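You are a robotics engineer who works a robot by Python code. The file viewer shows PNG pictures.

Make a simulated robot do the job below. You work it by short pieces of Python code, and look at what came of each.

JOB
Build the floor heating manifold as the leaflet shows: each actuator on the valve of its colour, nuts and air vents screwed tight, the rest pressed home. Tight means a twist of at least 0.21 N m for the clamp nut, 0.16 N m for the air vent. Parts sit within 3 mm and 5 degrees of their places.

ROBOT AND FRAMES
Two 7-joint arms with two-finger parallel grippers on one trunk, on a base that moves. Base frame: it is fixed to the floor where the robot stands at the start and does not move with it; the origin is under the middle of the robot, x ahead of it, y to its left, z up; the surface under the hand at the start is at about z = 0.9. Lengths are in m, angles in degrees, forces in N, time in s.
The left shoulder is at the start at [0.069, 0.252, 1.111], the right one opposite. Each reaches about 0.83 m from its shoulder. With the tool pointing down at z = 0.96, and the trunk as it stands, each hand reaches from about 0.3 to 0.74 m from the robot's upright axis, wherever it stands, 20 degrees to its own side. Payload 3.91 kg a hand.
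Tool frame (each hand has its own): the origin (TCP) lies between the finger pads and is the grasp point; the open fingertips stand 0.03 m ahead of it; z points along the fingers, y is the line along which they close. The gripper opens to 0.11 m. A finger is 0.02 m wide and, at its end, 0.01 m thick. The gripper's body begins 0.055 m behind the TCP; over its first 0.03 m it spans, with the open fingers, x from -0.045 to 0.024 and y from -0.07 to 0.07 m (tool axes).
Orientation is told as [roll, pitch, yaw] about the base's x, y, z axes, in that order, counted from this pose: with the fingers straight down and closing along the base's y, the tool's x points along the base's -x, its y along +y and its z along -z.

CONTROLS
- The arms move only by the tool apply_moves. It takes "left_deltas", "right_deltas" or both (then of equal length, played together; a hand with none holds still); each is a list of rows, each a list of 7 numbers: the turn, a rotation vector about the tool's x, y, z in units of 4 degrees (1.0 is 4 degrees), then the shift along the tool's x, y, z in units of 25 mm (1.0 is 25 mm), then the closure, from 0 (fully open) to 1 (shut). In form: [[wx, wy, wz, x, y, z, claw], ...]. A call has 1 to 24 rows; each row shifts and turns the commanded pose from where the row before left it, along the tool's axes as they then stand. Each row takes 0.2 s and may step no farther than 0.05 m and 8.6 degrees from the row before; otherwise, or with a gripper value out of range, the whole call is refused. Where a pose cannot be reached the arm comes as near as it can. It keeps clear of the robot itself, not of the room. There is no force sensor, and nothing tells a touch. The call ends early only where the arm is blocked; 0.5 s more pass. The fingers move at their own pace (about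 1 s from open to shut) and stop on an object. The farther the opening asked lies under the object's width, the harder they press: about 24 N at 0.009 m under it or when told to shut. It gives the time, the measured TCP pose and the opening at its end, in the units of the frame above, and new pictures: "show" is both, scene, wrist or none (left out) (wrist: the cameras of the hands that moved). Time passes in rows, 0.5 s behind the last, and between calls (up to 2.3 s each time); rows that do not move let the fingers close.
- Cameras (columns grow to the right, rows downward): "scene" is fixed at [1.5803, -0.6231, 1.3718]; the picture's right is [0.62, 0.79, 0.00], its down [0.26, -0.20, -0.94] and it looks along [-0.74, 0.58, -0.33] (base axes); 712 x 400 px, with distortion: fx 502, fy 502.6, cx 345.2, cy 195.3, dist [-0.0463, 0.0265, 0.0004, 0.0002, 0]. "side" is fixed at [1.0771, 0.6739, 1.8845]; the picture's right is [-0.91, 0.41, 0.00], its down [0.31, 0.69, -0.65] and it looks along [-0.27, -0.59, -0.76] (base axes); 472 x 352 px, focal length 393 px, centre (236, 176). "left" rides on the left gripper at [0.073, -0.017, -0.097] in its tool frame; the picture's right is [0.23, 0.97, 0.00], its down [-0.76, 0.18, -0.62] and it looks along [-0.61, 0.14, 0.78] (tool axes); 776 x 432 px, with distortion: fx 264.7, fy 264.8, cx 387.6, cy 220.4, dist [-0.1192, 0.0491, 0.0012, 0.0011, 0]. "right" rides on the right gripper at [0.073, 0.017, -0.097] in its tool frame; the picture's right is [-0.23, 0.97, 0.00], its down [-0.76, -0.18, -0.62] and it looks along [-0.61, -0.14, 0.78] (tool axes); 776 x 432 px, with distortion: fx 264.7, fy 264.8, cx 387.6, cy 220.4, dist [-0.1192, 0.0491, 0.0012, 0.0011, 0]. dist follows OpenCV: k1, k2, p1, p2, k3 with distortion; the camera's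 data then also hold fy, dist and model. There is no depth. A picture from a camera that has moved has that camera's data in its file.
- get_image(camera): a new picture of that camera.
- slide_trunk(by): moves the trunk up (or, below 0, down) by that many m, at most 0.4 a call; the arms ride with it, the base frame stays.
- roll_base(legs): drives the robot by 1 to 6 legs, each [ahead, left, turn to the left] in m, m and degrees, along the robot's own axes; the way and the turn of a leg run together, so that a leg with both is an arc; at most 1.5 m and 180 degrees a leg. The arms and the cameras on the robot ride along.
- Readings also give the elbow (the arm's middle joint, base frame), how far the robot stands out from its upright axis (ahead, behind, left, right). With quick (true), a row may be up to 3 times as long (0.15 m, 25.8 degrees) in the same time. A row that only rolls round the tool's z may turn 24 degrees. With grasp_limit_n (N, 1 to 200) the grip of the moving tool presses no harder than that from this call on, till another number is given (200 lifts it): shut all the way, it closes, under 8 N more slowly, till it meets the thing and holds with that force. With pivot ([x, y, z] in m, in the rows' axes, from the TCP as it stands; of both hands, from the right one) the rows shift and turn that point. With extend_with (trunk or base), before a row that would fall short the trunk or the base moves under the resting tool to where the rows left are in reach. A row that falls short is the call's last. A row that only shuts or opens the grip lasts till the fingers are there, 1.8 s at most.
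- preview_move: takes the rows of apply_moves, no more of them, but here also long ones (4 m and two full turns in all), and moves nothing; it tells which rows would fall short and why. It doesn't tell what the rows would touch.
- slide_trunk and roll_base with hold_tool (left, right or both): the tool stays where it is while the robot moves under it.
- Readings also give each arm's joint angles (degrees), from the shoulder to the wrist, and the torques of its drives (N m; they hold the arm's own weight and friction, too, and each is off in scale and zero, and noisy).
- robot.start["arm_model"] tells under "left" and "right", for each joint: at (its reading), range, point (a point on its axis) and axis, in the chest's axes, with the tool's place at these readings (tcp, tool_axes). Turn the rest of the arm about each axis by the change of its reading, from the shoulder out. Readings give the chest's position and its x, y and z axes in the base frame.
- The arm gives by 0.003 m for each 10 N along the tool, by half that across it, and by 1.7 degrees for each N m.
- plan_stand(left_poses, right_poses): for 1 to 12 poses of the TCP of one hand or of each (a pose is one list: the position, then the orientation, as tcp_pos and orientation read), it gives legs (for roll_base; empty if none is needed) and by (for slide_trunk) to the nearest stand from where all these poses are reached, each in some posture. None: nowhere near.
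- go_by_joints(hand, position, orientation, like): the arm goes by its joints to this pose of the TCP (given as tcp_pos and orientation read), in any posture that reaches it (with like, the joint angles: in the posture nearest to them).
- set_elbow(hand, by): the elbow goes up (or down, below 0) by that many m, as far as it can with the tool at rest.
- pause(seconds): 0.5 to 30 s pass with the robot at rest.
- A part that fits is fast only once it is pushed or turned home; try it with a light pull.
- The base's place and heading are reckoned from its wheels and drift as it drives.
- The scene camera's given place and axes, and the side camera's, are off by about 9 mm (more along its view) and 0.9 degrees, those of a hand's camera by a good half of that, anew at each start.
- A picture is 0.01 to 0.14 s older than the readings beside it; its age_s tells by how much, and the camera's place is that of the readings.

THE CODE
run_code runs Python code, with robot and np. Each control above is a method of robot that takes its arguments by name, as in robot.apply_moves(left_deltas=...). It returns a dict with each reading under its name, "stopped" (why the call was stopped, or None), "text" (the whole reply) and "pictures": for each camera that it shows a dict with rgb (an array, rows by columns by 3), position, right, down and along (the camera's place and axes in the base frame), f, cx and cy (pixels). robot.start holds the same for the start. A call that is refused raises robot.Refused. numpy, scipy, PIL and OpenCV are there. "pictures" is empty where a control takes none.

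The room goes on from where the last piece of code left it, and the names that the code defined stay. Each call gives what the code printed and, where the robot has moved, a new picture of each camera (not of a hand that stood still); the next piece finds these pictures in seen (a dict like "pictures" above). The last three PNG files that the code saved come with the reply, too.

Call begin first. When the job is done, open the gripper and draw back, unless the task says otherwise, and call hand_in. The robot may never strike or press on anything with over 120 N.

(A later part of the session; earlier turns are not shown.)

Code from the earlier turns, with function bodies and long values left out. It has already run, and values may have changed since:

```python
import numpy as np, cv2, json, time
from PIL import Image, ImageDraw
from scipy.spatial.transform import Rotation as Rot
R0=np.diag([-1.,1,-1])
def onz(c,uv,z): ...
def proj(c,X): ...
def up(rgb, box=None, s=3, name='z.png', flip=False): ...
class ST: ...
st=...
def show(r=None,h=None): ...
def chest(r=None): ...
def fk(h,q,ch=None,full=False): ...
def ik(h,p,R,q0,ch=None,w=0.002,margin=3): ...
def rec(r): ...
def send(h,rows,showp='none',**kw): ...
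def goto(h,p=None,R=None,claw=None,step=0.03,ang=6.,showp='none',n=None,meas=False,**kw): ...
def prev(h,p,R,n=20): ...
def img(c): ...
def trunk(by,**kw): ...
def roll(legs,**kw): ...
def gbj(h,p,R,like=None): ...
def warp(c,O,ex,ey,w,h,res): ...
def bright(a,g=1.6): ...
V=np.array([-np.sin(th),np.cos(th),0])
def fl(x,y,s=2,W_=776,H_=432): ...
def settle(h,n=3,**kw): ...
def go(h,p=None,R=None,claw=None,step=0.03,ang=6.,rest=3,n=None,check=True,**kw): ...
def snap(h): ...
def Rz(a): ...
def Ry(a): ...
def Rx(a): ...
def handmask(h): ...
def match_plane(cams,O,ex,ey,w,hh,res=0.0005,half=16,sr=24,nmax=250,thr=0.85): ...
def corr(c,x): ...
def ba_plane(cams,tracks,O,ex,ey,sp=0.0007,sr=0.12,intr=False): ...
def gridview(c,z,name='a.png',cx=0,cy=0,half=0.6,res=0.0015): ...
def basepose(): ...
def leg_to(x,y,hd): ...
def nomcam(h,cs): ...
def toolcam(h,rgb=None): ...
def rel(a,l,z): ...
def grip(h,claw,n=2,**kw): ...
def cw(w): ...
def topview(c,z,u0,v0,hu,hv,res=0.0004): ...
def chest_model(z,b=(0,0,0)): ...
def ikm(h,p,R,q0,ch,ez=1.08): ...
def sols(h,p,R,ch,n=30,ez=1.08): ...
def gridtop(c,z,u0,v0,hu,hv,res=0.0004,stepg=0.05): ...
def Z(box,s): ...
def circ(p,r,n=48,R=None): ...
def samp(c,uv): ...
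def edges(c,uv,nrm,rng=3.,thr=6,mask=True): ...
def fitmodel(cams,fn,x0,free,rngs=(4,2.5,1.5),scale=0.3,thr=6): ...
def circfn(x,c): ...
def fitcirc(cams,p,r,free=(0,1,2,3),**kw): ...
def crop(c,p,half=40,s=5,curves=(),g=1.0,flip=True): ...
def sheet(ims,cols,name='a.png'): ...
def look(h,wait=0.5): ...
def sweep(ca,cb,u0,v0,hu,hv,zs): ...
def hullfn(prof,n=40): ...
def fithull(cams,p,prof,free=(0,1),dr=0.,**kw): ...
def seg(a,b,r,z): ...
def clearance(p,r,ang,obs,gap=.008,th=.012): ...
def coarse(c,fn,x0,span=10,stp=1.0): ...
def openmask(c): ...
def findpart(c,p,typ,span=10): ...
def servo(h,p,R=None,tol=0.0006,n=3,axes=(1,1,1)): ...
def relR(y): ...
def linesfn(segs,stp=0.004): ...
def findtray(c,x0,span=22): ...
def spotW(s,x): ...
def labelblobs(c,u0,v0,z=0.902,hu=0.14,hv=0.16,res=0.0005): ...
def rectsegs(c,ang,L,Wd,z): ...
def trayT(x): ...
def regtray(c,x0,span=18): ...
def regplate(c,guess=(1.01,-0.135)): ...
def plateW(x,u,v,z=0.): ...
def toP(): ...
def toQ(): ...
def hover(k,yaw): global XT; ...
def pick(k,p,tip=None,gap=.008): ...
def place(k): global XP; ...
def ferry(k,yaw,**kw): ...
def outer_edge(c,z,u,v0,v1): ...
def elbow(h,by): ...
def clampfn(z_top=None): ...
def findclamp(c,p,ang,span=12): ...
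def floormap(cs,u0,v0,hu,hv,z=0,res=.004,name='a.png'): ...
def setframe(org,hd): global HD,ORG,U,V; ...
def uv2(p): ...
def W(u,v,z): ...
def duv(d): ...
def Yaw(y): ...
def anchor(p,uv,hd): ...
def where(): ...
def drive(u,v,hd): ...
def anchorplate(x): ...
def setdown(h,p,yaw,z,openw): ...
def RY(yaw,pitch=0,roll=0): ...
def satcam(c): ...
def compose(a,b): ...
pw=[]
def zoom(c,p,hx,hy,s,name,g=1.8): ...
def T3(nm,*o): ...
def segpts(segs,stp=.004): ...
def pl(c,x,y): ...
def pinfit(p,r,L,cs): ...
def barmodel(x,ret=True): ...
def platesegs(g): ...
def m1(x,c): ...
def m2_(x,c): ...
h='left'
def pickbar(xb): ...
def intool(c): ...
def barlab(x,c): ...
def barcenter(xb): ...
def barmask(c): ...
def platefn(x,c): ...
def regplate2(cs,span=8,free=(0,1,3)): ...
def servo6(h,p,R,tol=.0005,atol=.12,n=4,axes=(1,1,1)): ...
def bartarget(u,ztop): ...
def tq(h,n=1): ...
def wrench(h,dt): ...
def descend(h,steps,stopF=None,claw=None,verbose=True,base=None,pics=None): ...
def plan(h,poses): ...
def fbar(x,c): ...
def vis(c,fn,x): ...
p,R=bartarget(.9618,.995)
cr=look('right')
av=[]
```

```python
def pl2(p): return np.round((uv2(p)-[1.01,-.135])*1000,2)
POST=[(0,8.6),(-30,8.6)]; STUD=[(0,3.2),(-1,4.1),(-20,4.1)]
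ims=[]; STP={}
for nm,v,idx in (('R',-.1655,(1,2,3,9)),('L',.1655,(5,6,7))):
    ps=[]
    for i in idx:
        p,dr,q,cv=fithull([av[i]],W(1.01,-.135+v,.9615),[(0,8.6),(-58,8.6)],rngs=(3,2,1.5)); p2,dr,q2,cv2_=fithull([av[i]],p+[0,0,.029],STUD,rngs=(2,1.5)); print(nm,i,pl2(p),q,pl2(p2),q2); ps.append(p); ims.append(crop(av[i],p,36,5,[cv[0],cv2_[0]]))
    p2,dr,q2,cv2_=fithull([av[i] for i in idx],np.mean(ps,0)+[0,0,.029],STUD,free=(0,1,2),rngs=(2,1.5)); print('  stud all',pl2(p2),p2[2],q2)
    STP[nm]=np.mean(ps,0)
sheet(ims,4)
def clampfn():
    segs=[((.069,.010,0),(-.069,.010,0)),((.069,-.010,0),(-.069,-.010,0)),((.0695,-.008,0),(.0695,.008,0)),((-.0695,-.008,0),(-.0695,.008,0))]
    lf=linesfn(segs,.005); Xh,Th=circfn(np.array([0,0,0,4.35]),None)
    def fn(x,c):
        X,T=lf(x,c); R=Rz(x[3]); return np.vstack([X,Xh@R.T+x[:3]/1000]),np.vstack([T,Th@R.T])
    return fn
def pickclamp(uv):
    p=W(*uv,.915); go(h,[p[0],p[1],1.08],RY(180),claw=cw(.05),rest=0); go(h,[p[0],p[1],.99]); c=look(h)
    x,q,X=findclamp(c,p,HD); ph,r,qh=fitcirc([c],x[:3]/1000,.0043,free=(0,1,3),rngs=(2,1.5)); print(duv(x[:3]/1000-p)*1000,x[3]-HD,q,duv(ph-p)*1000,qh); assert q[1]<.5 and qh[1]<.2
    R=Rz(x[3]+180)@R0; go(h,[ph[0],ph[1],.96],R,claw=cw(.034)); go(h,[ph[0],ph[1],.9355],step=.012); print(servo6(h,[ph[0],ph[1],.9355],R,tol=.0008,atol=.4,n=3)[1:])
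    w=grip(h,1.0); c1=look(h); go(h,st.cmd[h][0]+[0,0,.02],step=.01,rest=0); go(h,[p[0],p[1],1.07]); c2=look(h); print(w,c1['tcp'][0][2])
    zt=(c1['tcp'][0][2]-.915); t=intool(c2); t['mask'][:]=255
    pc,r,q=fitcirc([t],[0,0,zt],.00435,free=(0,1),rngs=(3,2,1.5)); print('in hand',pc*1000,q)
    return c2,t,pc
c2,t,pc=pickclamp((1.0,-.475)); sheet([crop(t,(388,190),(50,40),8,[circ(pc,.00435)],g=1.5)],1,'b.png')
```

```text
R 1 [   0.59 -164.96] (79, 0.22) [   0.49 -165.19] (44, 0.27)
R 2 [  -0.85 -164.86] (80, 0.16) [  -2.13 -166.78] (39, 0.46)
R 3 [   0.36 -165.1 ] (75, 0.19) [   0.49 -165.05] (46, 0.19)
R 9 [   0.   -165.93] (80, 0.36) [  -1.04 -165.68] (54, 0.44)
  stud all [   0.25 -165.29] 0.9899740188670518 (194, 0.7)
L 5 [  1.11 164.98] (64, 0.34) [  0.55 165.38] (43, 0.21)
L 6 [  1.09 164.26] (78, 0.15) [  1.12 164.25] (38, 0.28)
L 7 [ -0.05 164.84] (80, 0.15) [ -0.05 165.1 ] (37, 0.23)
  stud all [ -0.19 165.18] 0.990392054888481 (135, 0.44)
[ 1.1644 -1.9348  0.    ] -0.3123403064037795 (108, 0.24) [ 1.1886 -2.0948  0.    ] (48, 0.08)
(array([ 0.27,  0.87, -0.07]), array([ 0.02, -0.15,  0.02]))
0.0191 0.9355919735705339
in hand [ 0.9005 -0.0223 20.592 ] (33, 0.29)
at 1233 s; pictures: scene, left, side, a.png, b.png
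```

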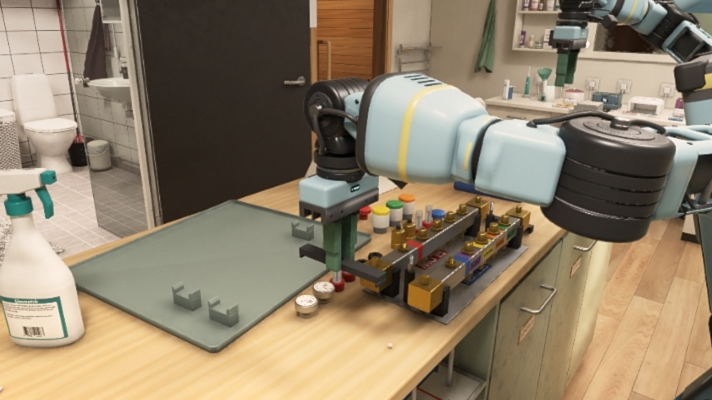

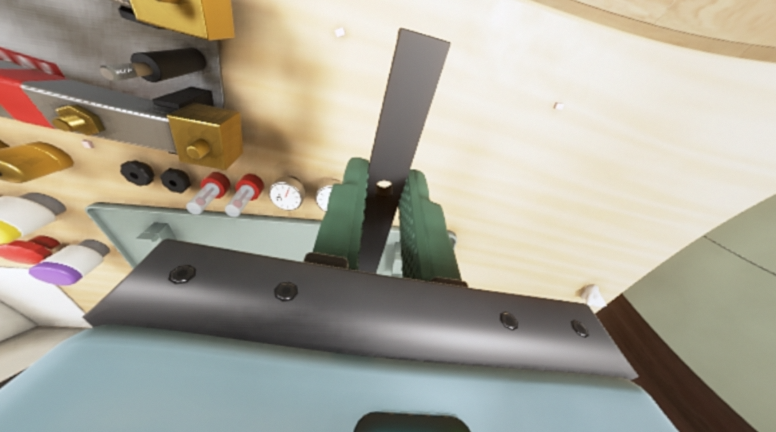

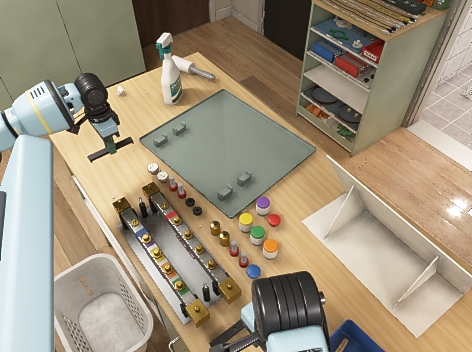

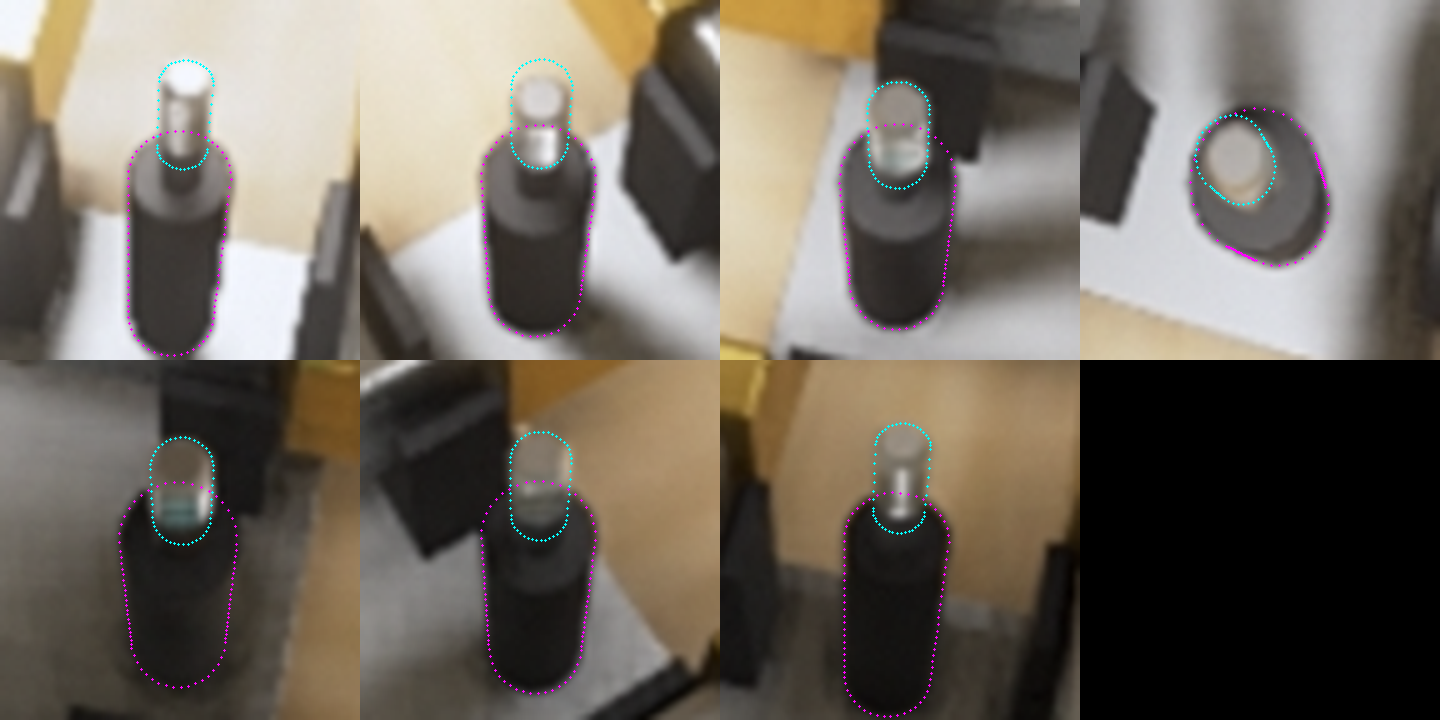

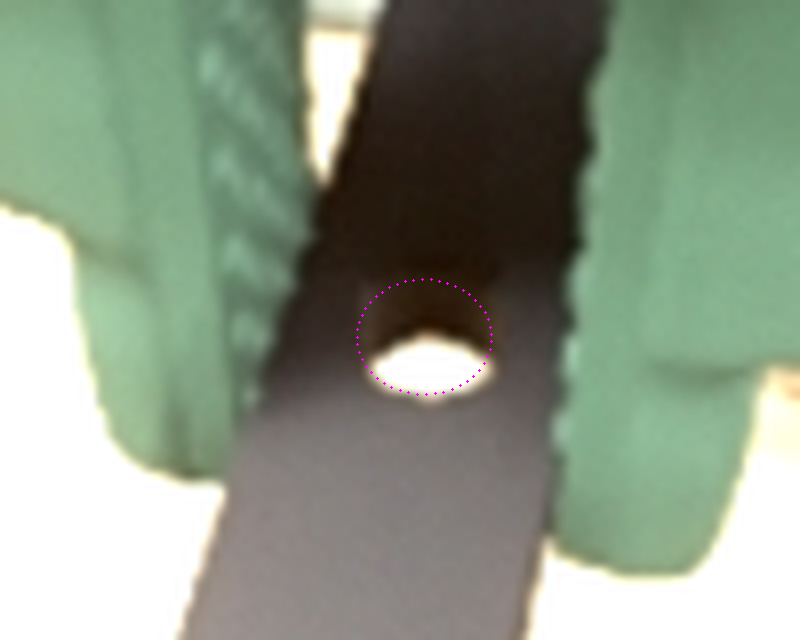

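```python
def clampfn2(x,c):
    L_,w_=x[4]/1000,x[5]/1000
    segs=[((.066,w_,0),(-.066,w_,0)),((.066,-w_,0),(-.066,-w_,0)),((L_,-.008,0),(L_,.008,0)),((-L_,-.008,0),(-L_,.008,0))]
    X,T=segpts(segs,(14,)); Xh,Th=circfn(np.array([0,0,0,x[6]]),None); R=Rz(x[3]); return np.vstack([X,Xh])@R.T+x[:3]/1000,np.vstack([T,Th])@R.T
for uv,idx in (((1.001,-.477),(1,2,3,4)),((1.0,.14),(5,6,7))):
    cs_=[av[i] for i in idx]+([pw[9],pw[8]] if 0 else [])
    p0=W(*uv,.915); d,s=coarse(cs_[-1],lambda x,c:circfn(x,c),np.r_[p0*1000,4.3],6,.5)
    ph,r,q=fitcirc(cs_,p0+d,.0043,rngs=(3,2,1.5)); print(np.round(uv2(ph),4),ph[2],r,q)
tt=intool(c2); x,q=fitmodel([tt],clampfn2,np.r_[.6,0,20.6,0,69.5,10,4.35],(0,1,3,5),rngs=(2.5,1.5)); print(x,q)
t['mask'][:]=255
for z in (19.6,20.6,21.6):
    a=onz(t,(425.2,35.3),z/1000); e,ok=edges(t,proj(t,[[.070,y,z/1000] for y in (-.006,0,.006)]),np.array([[.2,-.98]]*3),3); print(z,[np.round(onz(t,k,z/1000)[0]*1000,2) for k in e])
c=av[2]; print(fitmodel([av[2],av[3]],clampfn2,np.r_[W(1.001,-.477,.915)*1000,HD-.3,69.5,10,4.35],(0,1,3,4,5),rngs=(2.5,1.5)))
```

```text
[ 1.0022 -0.4763] 0.9158779231394758 0.004255109021451378 (144, 0.44)
[1.0012 0.1391] 0.9144303228112413 0.004482714839087328 (142, 0.25)
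[ 1.2305 -0.4697 20.6    -0.2572 69.5    10.0988  4.35  ] (57, 0.22)
19.6 [np.float64(70.76), np.float64(70.77), np.float64(70.82)]
20.6 [np.float64(70.74), np.float64(70.73), np.float64(70.78)]
21.6 [np.float64(70.74), np.float64(70.71), np.float64(70.82)]
(array([1199.2131, -214.5197,  915.    ,   18.7792,   70.6311,    9.9138,    4.35  ]), (171, 0.18))
at 1233 s; pictures: none, as the robot has not moved
```

```python
def over(h,tgt,ph,R,z,pre=.02):
    """put the in-hand point ph (x,y) over tgt with the TCP at height z, coming from above"""
    p=np.array(tgt)-R@np.array([ph[0],ph[1],0]); p[2]=z
    go(h,p+[0,0,pre],R,step=.02); servo6(h,p+[0,0,pre],R,tol=.0008,atol=.4,n=2); go(h,st.cmd[h][0]-[0,0,pre],step=.006,check=False)
    for i in range(5):
        c=look(h); e=np.array(tgt)-(c['tcp'][0]+c['tcp'][1]@np.array([ph[0],ph[1],ph[2]])); e[2]=0
        if np.linalg.norm(e)<.00045 or i==4: break
        go(h,st.cmd[h][0]+.7*e,check=False,rest=0)
    print('over: err',np.round(duv(e)*1000,2),'rot',np.round(np.degrees(Rot.from_matrix(R@c['tcp'][1].T).as_rotvec()),2),'iters',i,c['q']); return c
STUDP={'R':(1.0103,-.135-.1652),'L':(1.0105,-.135+.1648)}
R=RY(180)@Rz(.15); go(h,W(1.01,-.30,1.07),R)
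c=over(h,W(*STUDP['R'],0),[.0006,-.0003,.0266],R,1.0195)
o=descend(h,[.001,.0015,.0015,.0015,.0015,.002,.003,.003,.003,.003,.002,.002,.002,.002],stopF=6)
sheet([crop(x,(388,160),(110,90),3.5,g=1.2) for x in (c,o[-1][0])],2)
```

```text
over: err [-0.03 -0.13  0.  ] rot [-0.33 -0.3  -0.31] iters 0 [114.1, 66.6, -98.2, 103.4, 92.0, -86.7, 35.9]
cmd 1017.4 z 1018.1 uv [   0.2 -165.8] defl [0. 0. 0.] F [0. 0. 0.] t7 -0.17 w 0.0191
cmd 1015.9 z 1015.8 uv [   0.2 -165.7] defl [ 0.   0.  -0.8] F [0.2 0.  1.1] t7 -0.20 w 0.0191
cmd 1014.4 z 1014.8 uv [  -0.7 -166.7] defl [-0.9 -0.9 -0.3] F [ 0.  -0.3 -0.1] t7 -0.20 w 0.0191
cmd 1012.9 z 1011.7 uv [  -0.9 -167.4] defl [-1.1 -1.6 -1.9] F [ 0.3 -0.2  0.3] t7 -0.16 w 0.0191
cmd 1011.4 z 1010.2 uv [  -1.2 -166. ] defl [-1.4 -0.2 -1.9] F [ 0.8 -0.5  1. ] t7 -0.23 w 0.0191
cmd 1009.4 z 1008.1 uv [  -0.9 -165.6] defl [-1.2  0.2 -2. ] F [ 0.3 -0.1  0.7] t7 -0.15 w 0.0191
cmd 1006.4 z 1005.7 uv [  -0.2 -166.3] defl [-0.4 -0.5 -1.4] F [ 0.2  0.1 -0.4] t7 -0.15 w 0.0191
cmd 1003.4 z 1004.0 uv [   0.6 -166.2] defl [ 0.4 -0.4 -0. ] F [-2.4 -0.4  4.6] t7 -0.16 w 0.0191
cmd 1000.4 z 1003.0 uv [   0.4 -165.8] defl [ 0.2 -0.   1.9] F [-0.9 -1.2  5.1] t7 -0.20 w 0.0191
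cmd 997.4 z 1000.7 uv [  -0.3 -165.9] defl [-0.5 -0.1  2.6] F [ 0.8 -0.3  6.6] t7 -0.27 w 0.0191
at 1249 s; pictures: scene, left, side, a.png
```

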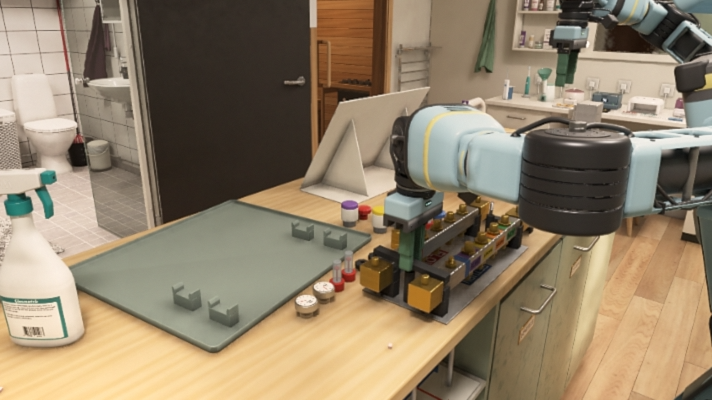

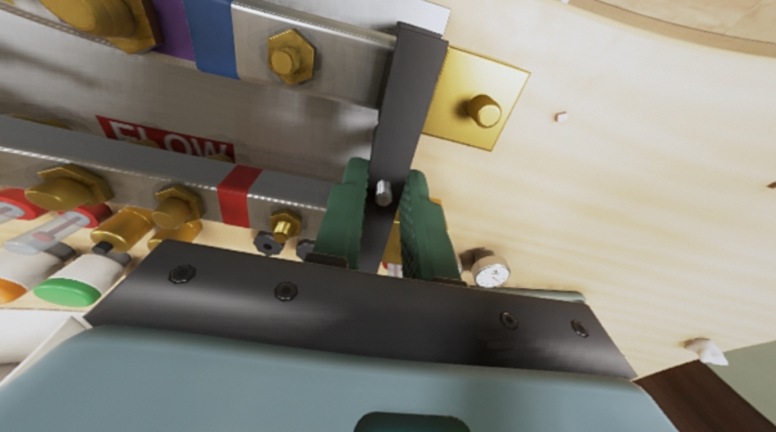

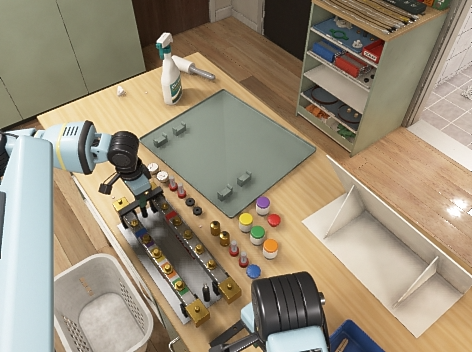

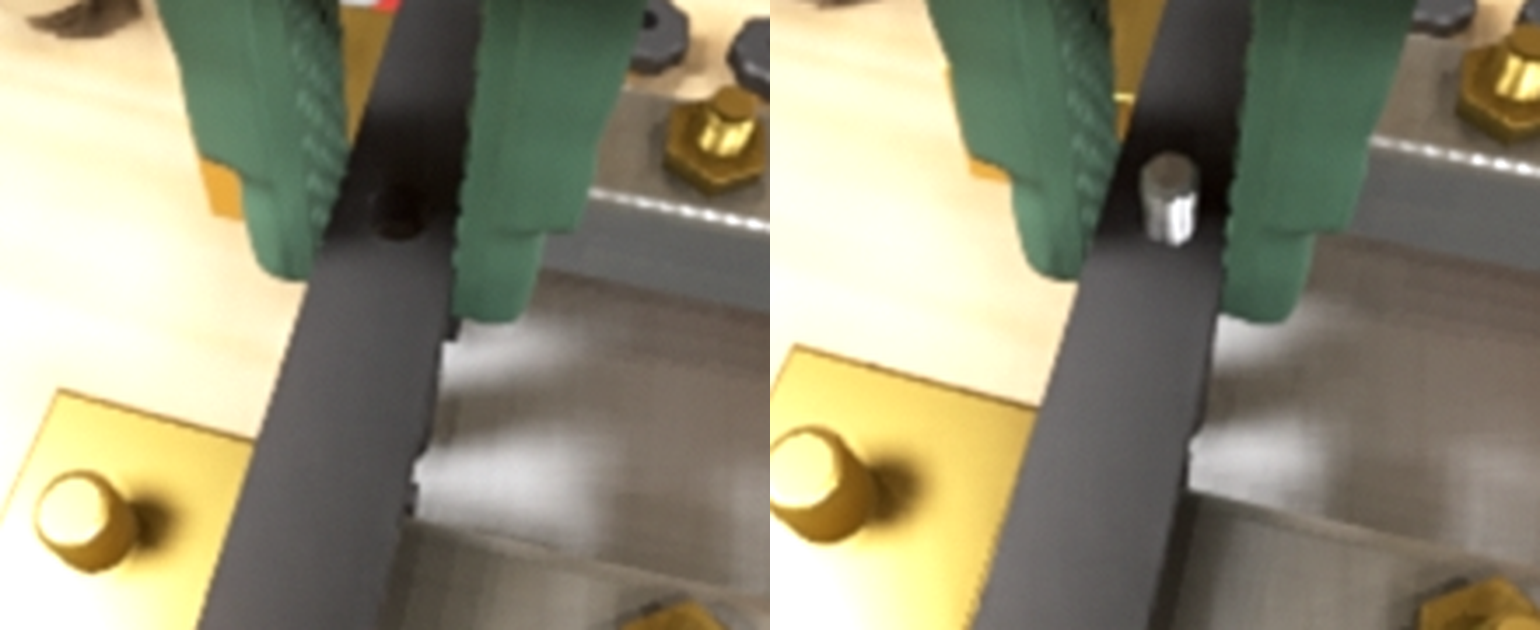

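```python
import os
import re
src=''
for f in ['lib.py']+['lib%d.py'%i for i in range(2,14)]:
    src+='\n#### '+f+'\n'+open(f).read()
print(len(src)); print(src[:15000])
```

```text
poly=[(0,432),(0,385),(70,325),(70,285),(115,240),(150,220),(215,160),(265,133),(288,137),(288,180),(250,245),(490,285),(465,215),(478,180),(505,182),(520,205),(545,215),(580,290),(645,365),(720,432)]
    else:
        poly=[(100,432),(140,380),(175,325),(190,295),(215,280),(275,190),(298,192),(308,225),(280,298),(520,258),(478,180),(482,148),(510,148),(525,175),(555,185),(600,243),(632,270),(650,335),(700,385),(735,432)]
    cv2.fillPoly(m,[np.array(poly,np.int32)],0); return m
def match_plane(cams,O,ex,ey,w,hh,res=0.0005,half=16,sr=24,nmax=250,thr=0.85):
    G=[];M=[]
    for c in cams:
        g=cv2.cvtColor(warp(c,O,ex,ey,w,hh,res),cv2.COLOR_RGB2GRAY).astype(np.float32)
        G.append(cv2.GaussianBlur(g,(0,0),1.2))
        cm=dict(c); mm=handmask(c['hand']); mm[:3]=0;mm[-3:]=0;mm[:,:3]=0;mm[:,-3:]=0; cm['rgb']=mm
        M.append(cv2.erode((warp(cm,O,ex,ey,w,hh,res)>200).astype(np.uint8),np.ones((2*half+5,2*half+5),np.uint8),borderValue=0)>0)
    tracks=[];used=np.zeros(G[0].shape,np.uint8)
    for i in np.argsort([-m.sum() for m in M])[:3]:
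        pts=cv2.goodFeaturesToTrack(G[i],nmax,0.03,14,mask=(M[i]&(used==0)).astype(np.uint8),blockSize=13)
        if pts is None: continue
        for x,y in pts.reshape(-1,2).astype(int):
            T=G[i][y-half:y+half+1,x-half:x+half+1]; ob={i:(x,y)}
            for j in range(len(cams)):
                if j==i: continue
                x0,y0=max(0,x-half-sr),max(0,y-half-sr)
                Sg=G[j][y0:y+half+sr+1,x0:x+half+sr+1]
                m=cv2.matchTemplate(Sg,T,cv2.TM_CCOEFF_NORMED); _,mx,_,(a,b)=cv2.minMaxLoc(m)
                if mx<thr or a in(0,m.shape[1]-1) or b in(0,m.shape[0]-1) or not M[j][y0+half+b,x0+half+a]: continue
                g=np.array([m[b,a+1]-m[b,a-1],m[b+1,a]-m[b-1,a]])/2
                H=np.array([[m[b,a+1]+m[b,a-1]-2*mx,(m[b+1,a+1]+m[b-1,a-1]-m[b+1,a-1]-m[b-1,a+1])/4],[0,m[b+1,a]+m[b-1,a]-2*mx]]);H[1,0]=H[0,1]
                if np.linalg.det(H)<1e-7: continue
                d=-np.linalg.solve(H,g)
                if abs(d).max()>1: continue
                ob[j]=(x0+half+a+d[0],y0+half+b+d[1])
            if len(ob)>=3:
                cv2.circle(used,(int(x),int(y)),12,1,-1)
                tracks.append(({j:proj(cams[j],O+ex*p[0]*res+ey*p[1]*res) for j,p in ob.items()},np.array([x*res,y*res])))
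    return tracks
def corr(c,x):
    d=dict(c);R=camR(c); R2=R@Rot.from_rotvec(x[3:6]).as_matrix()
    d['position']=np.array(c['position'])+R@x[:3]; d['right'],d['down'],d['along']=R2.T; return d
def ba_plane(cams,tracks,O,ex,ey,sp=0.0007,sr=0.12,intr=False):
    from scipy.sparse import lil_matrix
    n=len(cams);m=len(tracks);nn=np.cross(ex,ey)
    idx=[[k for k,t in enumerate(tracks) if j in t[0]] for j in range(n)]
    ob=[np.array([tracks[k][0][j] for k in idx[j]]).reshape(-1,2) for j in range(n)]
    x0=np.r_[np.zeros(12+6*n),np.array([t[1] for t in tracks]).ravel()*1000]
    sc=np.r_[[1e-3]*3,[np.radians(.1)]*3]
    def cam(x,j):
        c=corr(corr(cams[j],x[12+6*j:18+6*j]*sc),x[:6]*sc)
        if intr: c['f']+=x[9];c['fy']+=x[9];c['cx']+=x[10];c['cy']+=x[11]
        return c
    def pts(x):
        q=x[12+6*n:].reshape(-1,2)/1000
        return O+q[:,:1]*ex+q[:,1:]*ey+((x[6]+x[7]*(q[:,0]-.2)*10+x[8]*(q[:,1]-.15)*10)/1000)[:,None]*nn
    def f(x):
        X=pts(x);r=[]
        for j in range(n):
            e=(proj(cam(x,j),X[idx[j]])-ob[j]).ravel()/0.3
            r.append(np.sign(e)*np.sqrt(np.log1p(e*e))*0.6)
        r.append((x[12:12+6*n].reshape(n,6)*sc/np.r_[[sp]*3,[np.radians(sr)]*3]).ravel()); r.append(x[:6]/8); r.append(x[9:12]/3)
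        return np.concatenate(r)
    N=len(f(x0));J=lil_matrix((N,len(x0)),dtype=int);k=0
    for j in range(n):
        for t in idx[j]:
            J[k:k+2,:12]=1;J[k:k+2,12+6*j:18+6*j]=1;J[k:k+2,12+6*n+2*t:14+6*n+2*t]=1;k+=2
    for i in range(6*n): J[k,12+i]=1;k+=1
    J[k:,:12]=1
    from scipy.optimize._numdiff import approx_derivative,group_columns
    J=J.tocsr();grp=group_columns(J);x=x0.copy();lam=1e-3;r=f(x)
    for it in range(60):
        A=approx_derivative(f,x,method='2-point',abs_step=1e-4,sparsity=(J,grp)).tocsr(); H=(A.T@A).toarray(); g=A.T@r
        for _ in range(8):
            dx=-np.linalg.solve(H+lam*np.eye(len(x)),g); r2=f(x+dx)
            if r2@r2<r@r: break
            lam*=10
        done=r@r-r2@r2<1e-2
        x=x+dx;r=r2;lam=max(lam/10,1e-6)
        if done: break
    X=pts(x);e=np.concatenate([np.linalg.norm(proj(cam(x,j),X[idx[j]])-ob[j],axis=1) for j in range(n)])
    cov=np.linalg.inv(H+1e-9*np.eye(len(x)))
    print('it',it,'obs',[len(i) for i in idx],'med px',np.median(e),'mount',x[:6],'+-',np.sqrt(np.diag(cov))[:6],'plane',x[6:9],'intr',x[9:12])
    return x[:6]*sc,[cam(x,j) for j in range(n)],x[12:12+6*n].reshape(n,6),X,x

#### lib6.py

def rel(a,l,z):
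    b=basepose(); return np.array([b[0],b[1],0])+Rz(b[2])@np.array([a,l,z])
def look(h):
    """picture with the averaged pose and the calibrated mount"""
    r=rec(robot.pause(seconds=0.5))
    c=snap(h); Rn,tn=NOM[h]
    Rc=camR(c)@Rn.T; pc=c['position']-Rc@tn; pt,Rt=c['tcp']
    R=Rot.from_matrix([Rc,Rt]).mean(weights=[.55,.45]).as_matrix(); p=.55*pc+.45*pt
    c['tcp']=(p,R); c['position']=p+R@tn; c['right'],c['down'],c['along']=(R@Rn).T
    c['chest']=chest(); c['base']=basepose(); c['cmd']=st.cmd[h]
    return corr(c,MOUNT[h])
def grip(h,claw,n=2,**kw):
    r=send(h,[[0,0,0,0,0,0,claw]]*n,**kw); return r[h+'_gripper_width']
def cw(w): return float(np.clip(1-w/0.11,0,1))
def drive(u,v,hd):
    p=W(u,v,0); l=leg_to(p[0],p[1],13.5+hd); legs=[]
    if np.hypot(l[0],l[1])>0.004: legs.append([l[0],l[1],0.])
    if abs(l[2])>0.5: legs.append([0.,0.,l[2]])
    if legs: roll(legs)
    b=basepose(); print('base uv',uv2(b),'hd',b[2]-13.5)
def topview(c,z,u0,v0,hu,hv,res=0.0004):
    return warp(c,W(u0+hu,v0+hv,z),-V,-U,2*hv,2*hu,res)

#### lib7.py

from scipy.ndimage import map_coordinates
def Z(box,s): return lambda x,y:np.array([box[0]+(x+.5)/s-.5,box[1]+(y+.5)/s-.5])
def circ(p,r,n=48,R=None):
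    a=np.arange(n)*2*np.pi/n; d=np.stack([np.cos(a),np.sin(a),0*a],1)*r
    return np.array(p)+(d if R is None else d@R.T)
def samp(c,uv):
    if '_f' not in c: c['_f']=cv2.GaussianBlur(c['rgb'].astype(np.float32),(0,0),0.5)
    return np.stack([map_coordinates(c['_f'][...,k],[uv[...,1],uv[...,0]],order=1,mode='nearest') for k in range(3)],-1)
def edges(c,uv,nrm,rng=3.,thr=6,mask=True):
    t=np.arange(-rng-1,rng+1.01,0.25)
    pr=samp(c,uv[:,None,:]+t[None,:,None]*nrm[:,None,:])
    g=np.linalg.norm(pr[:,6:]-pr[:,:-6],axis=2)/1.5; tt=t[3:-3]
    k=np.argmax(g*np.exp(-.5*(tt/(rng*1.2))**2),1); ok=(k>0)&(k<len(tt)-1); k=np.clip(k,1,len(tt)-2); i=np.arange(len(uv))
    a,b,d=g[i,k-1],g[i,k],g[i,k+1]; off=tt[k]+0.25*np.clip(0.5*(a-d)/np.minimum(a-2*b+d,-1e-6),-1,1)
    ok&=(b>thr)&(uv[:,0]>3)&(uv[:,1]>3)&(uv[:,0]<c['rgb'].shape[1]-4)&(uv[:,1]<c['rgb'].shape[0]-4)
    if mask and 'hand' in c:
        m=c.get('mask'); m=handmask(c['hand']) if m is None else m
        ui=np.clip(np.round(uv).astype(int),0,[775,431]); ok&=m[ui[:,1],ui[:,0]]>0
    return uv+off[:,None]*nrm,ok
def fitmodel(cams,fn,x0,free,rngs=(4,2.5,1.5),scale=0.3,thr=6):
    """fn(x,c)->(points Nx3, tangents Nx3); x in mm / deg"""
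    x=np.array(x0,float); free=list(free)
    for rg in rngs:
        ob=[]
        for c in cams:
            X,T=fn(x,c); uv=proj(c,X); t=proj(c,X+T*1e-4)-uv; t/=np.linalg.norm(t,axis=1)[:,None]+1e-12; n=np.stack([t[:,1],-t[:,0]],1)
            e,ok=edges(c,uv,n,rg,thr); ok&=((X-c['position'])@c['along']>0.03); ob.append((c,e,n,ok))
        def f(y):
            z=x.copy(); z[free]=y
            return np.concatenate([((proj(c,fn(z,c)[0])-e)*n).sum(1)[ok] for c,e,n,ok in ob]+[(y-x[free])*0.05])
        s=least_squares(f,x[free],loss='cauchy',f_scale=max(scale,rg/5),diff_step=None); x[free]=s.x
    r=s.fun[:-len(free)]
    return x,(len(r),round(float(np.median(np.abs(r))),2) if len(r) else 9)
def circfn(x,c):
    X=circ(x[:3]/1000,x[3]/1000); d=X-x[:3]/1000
at 1249 s; pictures: none, as the robot has not moved
```

```python
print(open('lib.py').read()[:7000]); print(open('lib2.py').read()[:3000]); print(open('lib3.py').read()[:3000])
c=look('left'); print(duv(c['tcp'][0]-W(0,0,0)),c['q'],c['w'])
from PIL import Image
Image.fromarray(c['rgb']).resize((1552,864),Image.BICUBIC).save('a.png')
```

```text
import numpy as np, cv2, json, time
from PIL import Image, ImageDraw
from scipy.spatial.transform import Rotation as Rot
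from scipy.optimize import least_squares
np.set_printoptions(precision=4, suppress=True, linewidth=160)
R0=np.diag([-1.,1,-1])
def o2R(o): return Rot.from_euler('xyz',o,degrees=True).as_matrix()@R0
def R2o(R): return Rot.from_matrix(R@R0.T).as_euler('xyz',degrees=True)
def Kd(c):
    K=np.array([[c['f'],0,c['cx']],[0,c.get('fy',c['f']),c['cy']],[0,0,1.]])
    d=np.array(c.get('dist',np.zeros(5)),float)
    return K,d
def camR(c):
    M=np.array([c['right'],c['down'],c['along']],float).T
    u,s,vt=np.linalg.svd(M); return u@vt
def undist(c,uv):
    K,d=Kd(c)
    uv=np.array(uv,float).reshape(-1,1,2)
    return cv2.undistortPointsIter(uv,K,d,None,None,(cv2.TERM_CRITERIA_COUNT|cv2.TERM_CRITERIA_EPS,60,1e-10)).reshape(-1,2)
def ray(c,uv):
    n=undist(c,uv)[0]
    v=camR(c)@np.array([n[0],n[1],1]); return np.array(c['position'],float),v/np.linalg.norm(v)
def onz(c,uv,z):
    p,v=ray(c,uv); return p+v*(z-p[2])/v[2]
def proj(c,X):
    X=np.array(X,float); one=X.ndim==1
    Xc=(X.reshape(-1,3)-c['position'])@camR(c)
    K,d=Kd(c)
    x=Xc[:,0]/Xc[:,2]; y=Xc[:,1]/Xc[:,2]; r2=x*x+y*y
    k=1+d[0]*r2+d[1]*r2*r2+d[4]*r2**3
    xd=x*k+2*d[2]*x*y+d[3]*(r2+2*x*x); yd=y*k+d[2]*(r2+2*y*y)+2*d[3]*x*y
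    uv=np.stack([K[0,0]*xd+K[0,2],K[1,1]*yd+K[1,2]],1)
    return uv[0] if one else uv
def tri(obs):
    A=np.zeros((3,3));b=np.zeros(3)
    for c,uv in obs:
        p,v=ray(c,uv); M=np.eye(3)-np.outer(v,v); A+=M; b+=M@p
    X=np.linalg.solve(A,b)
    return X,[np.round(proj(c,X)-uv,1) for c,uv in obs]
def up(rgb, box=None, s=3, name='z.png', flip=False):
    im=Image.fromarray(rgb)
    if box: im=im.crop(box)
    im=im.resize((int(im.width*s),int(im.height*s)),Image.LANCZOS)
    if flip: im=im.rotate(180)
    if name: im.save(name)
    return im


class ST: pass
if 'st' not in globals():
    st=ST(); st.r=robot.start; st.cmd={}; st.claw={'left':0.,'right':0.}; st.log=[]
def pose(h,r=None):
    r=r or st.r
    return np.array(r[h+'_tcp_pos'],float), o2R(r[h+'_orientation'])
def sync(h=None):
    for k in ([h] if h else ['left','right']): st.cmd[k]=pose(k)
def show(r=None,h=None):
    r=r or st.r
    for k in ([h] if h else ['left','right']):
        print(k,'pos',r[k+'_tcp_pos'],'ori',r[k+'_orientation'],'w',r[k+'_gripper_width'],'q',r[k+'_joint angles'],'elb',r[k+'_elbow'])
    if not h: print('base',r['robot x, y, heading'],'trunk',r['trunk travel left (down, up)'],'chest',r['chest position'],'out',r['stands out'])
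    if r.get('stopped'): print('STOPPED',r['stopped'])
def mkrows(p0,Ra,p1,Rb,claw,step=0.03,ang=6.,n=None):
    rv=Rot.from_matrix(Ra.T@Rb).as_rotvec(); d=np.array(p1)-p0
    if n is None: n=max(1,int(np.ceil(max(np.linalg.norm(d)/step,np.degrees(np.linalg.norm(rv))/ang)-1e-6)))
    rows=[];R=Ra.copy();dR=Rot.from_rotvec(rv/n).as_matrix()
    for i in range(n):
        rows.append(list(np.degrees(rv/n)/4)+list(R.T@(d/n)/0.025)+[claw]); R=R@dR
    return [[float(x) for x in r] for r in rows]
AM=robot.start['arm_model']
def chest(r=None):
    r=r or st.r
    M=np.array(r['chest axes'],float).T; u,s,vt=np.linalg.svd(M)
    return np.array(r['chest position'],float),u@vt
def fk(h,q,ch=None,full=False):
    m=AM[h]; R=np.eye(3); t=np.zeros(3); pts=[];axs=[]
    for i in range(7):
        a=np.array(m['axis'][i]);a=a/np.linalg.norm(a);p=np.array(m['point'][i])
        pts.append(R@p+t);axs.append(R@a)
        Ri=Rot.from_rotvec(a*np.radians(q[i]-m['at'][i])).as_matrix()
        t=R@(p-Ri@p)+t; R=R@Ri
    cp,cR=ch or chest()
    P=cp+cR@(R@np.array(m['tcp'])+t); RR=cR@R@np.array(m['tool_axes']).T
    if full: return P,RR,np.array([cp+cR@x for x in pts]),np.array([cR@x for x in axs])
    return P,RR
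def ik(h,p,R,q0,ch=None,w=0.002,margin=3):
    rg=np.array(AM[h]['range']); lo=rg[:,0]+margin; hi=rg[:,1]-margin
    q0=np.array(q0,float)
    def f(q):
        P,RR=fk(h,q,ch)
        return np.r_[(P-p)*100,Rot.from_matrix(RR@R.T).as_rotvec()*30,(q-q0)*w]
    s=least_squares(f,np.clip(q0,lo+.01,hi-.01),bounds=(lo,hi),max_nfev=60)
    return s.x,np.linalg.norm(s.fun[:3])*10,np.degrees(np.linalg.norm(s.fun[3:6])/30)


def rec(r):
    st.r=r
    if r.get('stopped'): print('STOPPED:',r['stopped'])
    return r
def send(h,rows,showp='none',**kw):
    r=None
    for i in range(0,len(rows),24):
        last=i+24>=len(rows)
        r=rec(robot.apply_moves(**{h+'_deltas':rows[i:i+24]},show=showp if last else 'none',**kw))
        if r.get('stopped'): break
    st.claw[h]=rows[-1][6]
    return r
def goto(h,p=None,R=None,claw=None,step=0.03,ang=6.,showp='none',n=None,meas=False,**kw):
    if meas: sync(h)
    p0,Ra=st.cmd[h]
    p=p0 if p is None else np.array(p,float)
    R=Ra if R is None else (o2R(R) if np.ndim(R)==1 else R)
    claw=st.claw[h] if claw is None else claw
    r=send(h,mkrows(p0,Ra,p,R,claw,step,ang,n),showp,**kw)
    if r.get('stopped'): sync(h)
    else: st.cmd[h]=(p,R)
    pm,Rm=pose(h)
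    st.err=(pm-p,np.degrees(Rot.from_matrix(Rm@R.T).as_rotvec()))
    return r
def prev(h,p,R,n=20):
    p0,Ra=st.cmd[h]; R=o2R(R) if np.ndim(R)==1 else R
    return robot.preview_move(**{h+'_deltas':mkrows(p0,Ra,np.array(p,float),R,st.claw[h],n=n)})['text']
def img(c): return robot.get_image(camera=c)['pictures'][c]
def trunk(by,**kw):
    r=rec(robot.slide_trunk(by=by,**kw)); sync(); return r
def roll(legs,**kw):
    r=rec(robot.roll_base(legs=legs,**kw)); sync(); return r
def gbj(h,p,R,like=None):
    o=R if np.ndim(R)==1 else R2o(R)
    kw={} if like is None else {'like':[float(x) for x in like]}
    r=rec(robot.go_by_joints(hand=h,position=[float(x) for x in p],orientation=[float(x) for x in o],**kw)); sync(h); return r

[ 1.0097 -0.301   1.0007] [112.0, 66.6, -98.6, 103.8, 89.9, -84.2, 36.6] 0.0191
at 1250 s; pictures: scene, side, a.png
```

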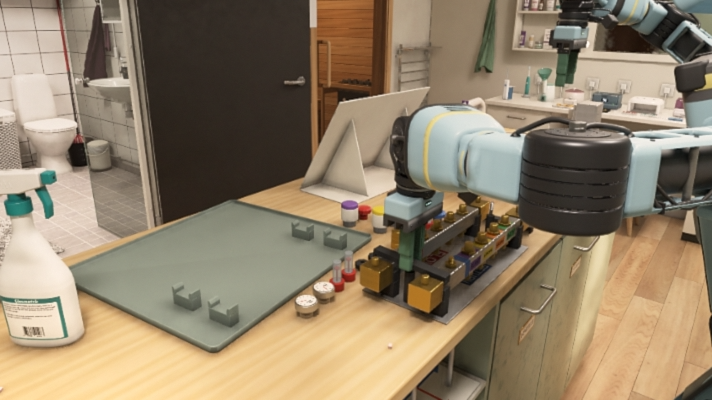

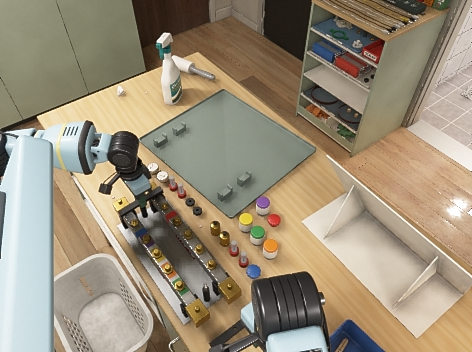

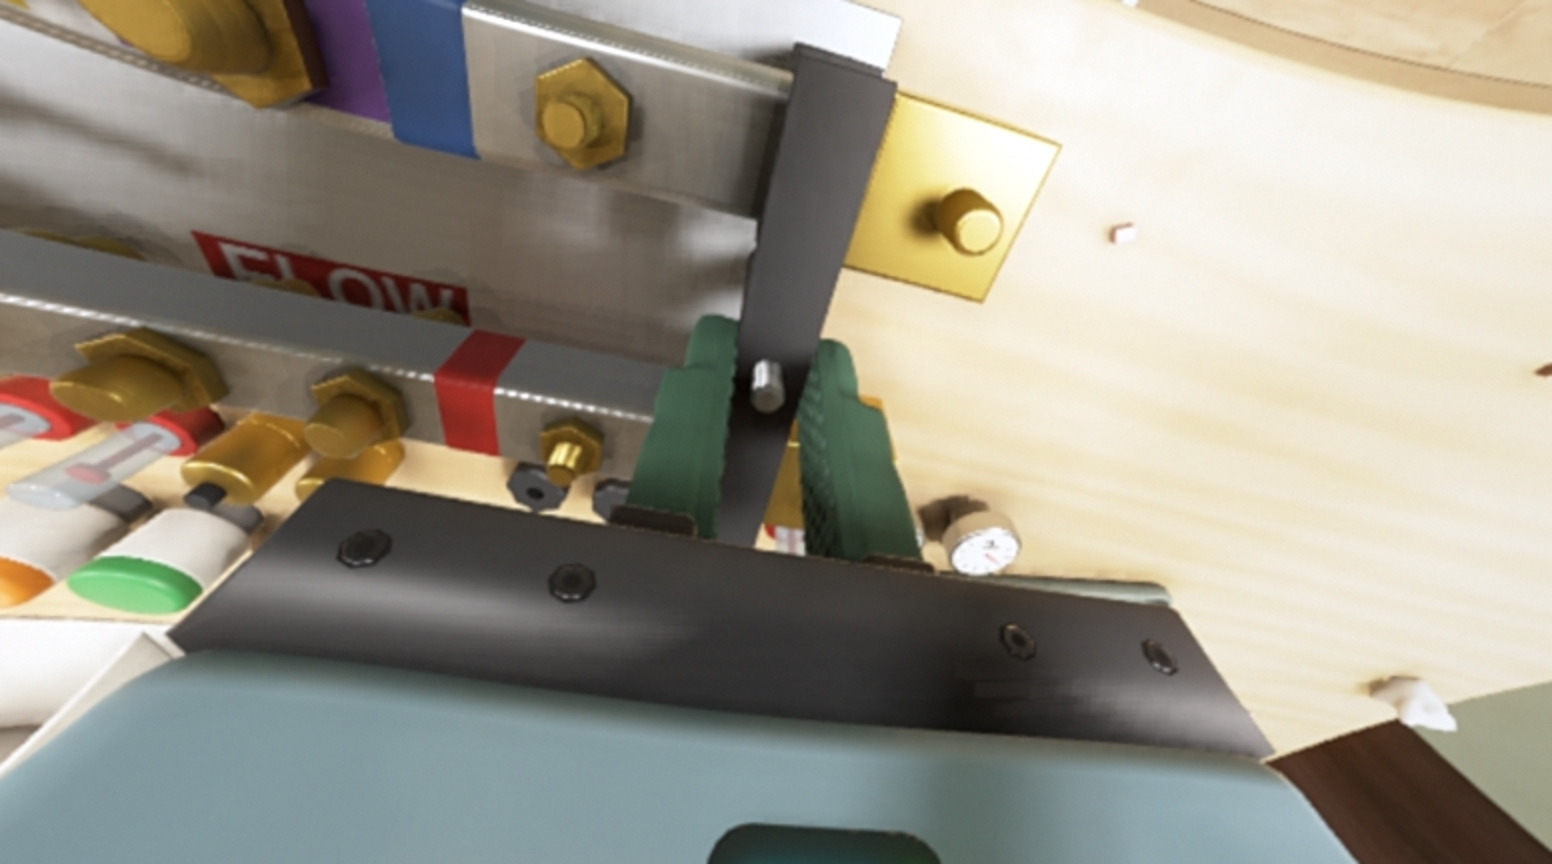

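```python
sc=img('scene'); sd=img('side')
a=up(sc['rgb'],(345,215,465,335),7,None); b=up(sd['rgb'],(105,160,185,240),10,None)
cur=[np.array([W(1.0103+du,-0.3002+dv,z) for du,dv in((.07,.01),(.07,-.01),(-.07,-.01),(-.07,.01),(.07,.01))]) for z in (.9725,.980)]
im=Image.new('RGB',(1640,840)); im.paste(a,(0,0)); im.paste(b,(840,0)); im.save('a.png')
import itertools
def dens(P,n=30): 
    P=np.array(P); return np.vstack([np.linspace(P[i],P[i+1],n) for i in range(len(P)-1)])
ims=[crop(c,(410,130),(90,130),4,[dens(cur[0])]),crop(c,(410,130),(90,130),4,[dens(cur[1])])]
sheet(ims,2,'b.png')
print(re.findall(r'def go\(.*?(?=\ndef )',src,re.S)); print(re.findall(r'def crop\(.*?(?=\ndef )',src,re.S)); print(re.findall(r'def fitcirc\(.*?(?=\ndef )',src,re.S))
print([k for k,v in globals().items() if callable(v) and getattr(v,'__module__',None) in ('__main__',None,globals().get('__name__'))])
```

```text
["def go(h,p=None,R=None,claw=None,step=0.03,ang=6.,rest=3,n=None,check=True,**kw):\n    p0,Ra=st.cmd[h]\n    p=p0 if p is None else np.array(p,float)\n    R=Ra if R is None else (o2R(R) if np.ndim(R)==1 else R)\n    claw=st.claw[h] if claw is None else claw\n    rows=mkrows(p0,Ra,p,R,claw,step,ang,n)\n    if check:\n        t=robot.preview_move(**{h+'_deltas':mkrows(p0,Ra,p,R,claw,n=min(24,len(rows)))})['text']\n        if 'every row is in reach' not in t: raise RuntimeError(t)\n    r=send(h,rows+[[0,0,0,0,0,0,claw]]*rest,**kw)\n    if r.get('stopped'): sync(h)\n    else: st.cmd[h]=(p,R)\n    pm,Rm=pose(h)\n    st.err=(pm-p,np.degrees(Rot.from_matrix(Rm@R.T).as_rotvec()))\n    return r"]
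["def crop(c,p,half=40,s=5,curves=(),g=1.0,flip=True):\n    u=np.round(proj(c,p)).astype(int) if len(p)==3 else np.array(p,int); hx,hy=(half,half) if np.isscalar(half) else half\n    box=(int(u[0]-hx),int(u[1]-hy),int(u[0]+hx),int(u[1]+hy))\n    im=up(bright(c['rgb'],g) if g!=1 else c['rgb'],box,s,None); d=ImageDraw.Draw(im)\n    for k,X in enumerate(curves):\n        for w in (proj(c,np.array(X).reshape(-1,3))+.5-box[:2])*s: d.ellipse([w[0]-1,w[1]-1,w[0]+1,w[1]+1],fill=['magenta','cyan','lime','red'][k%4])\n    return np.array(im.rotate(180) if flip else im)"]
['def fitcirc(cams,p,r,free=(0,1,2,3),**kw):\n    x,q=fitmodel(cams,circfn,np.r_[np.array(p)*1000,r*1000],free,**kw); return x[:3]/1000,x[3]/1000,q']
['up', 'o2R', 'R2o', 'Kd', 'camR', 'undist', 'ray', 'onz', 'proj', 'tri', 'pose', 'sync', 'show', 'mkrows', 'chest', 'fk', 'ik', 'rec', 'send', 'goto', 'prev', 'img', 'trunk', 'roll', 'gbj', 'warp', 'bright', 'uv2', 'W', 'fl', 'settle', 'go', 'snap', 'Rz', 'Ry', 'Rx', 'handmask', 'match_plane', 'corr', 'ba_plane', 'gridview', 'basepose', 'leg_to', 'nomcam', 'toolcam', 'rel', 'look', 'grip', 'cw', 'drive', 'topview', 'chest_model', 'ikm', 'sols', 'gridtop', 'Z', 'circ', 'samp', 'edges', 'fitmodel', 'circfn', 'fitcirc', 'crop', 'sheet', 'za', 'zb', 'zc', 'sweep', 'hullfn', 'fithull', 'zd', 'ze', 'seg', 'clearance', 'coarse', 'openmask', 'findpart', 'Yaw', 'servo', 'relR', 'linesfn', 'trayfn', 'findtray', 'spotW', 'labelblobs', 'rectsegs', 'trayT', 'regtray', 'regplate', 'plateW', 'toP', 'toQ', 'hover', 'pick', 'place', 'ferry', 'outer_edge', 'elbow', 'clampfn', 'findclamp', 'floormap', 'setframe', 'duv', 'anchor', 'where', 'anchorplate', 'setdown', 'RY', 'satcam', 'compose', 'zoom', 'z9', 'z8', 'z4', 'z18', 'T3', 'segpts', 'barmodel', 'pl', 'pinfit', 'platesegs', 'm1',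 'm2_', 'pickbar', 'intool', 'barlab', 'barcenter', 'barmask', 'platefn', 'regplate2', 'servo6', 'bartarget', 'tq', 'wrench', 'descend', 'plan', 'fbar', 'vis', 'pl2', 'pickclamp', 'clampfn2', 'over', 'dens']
at 1250 s; pictures: a.png, b.png
```

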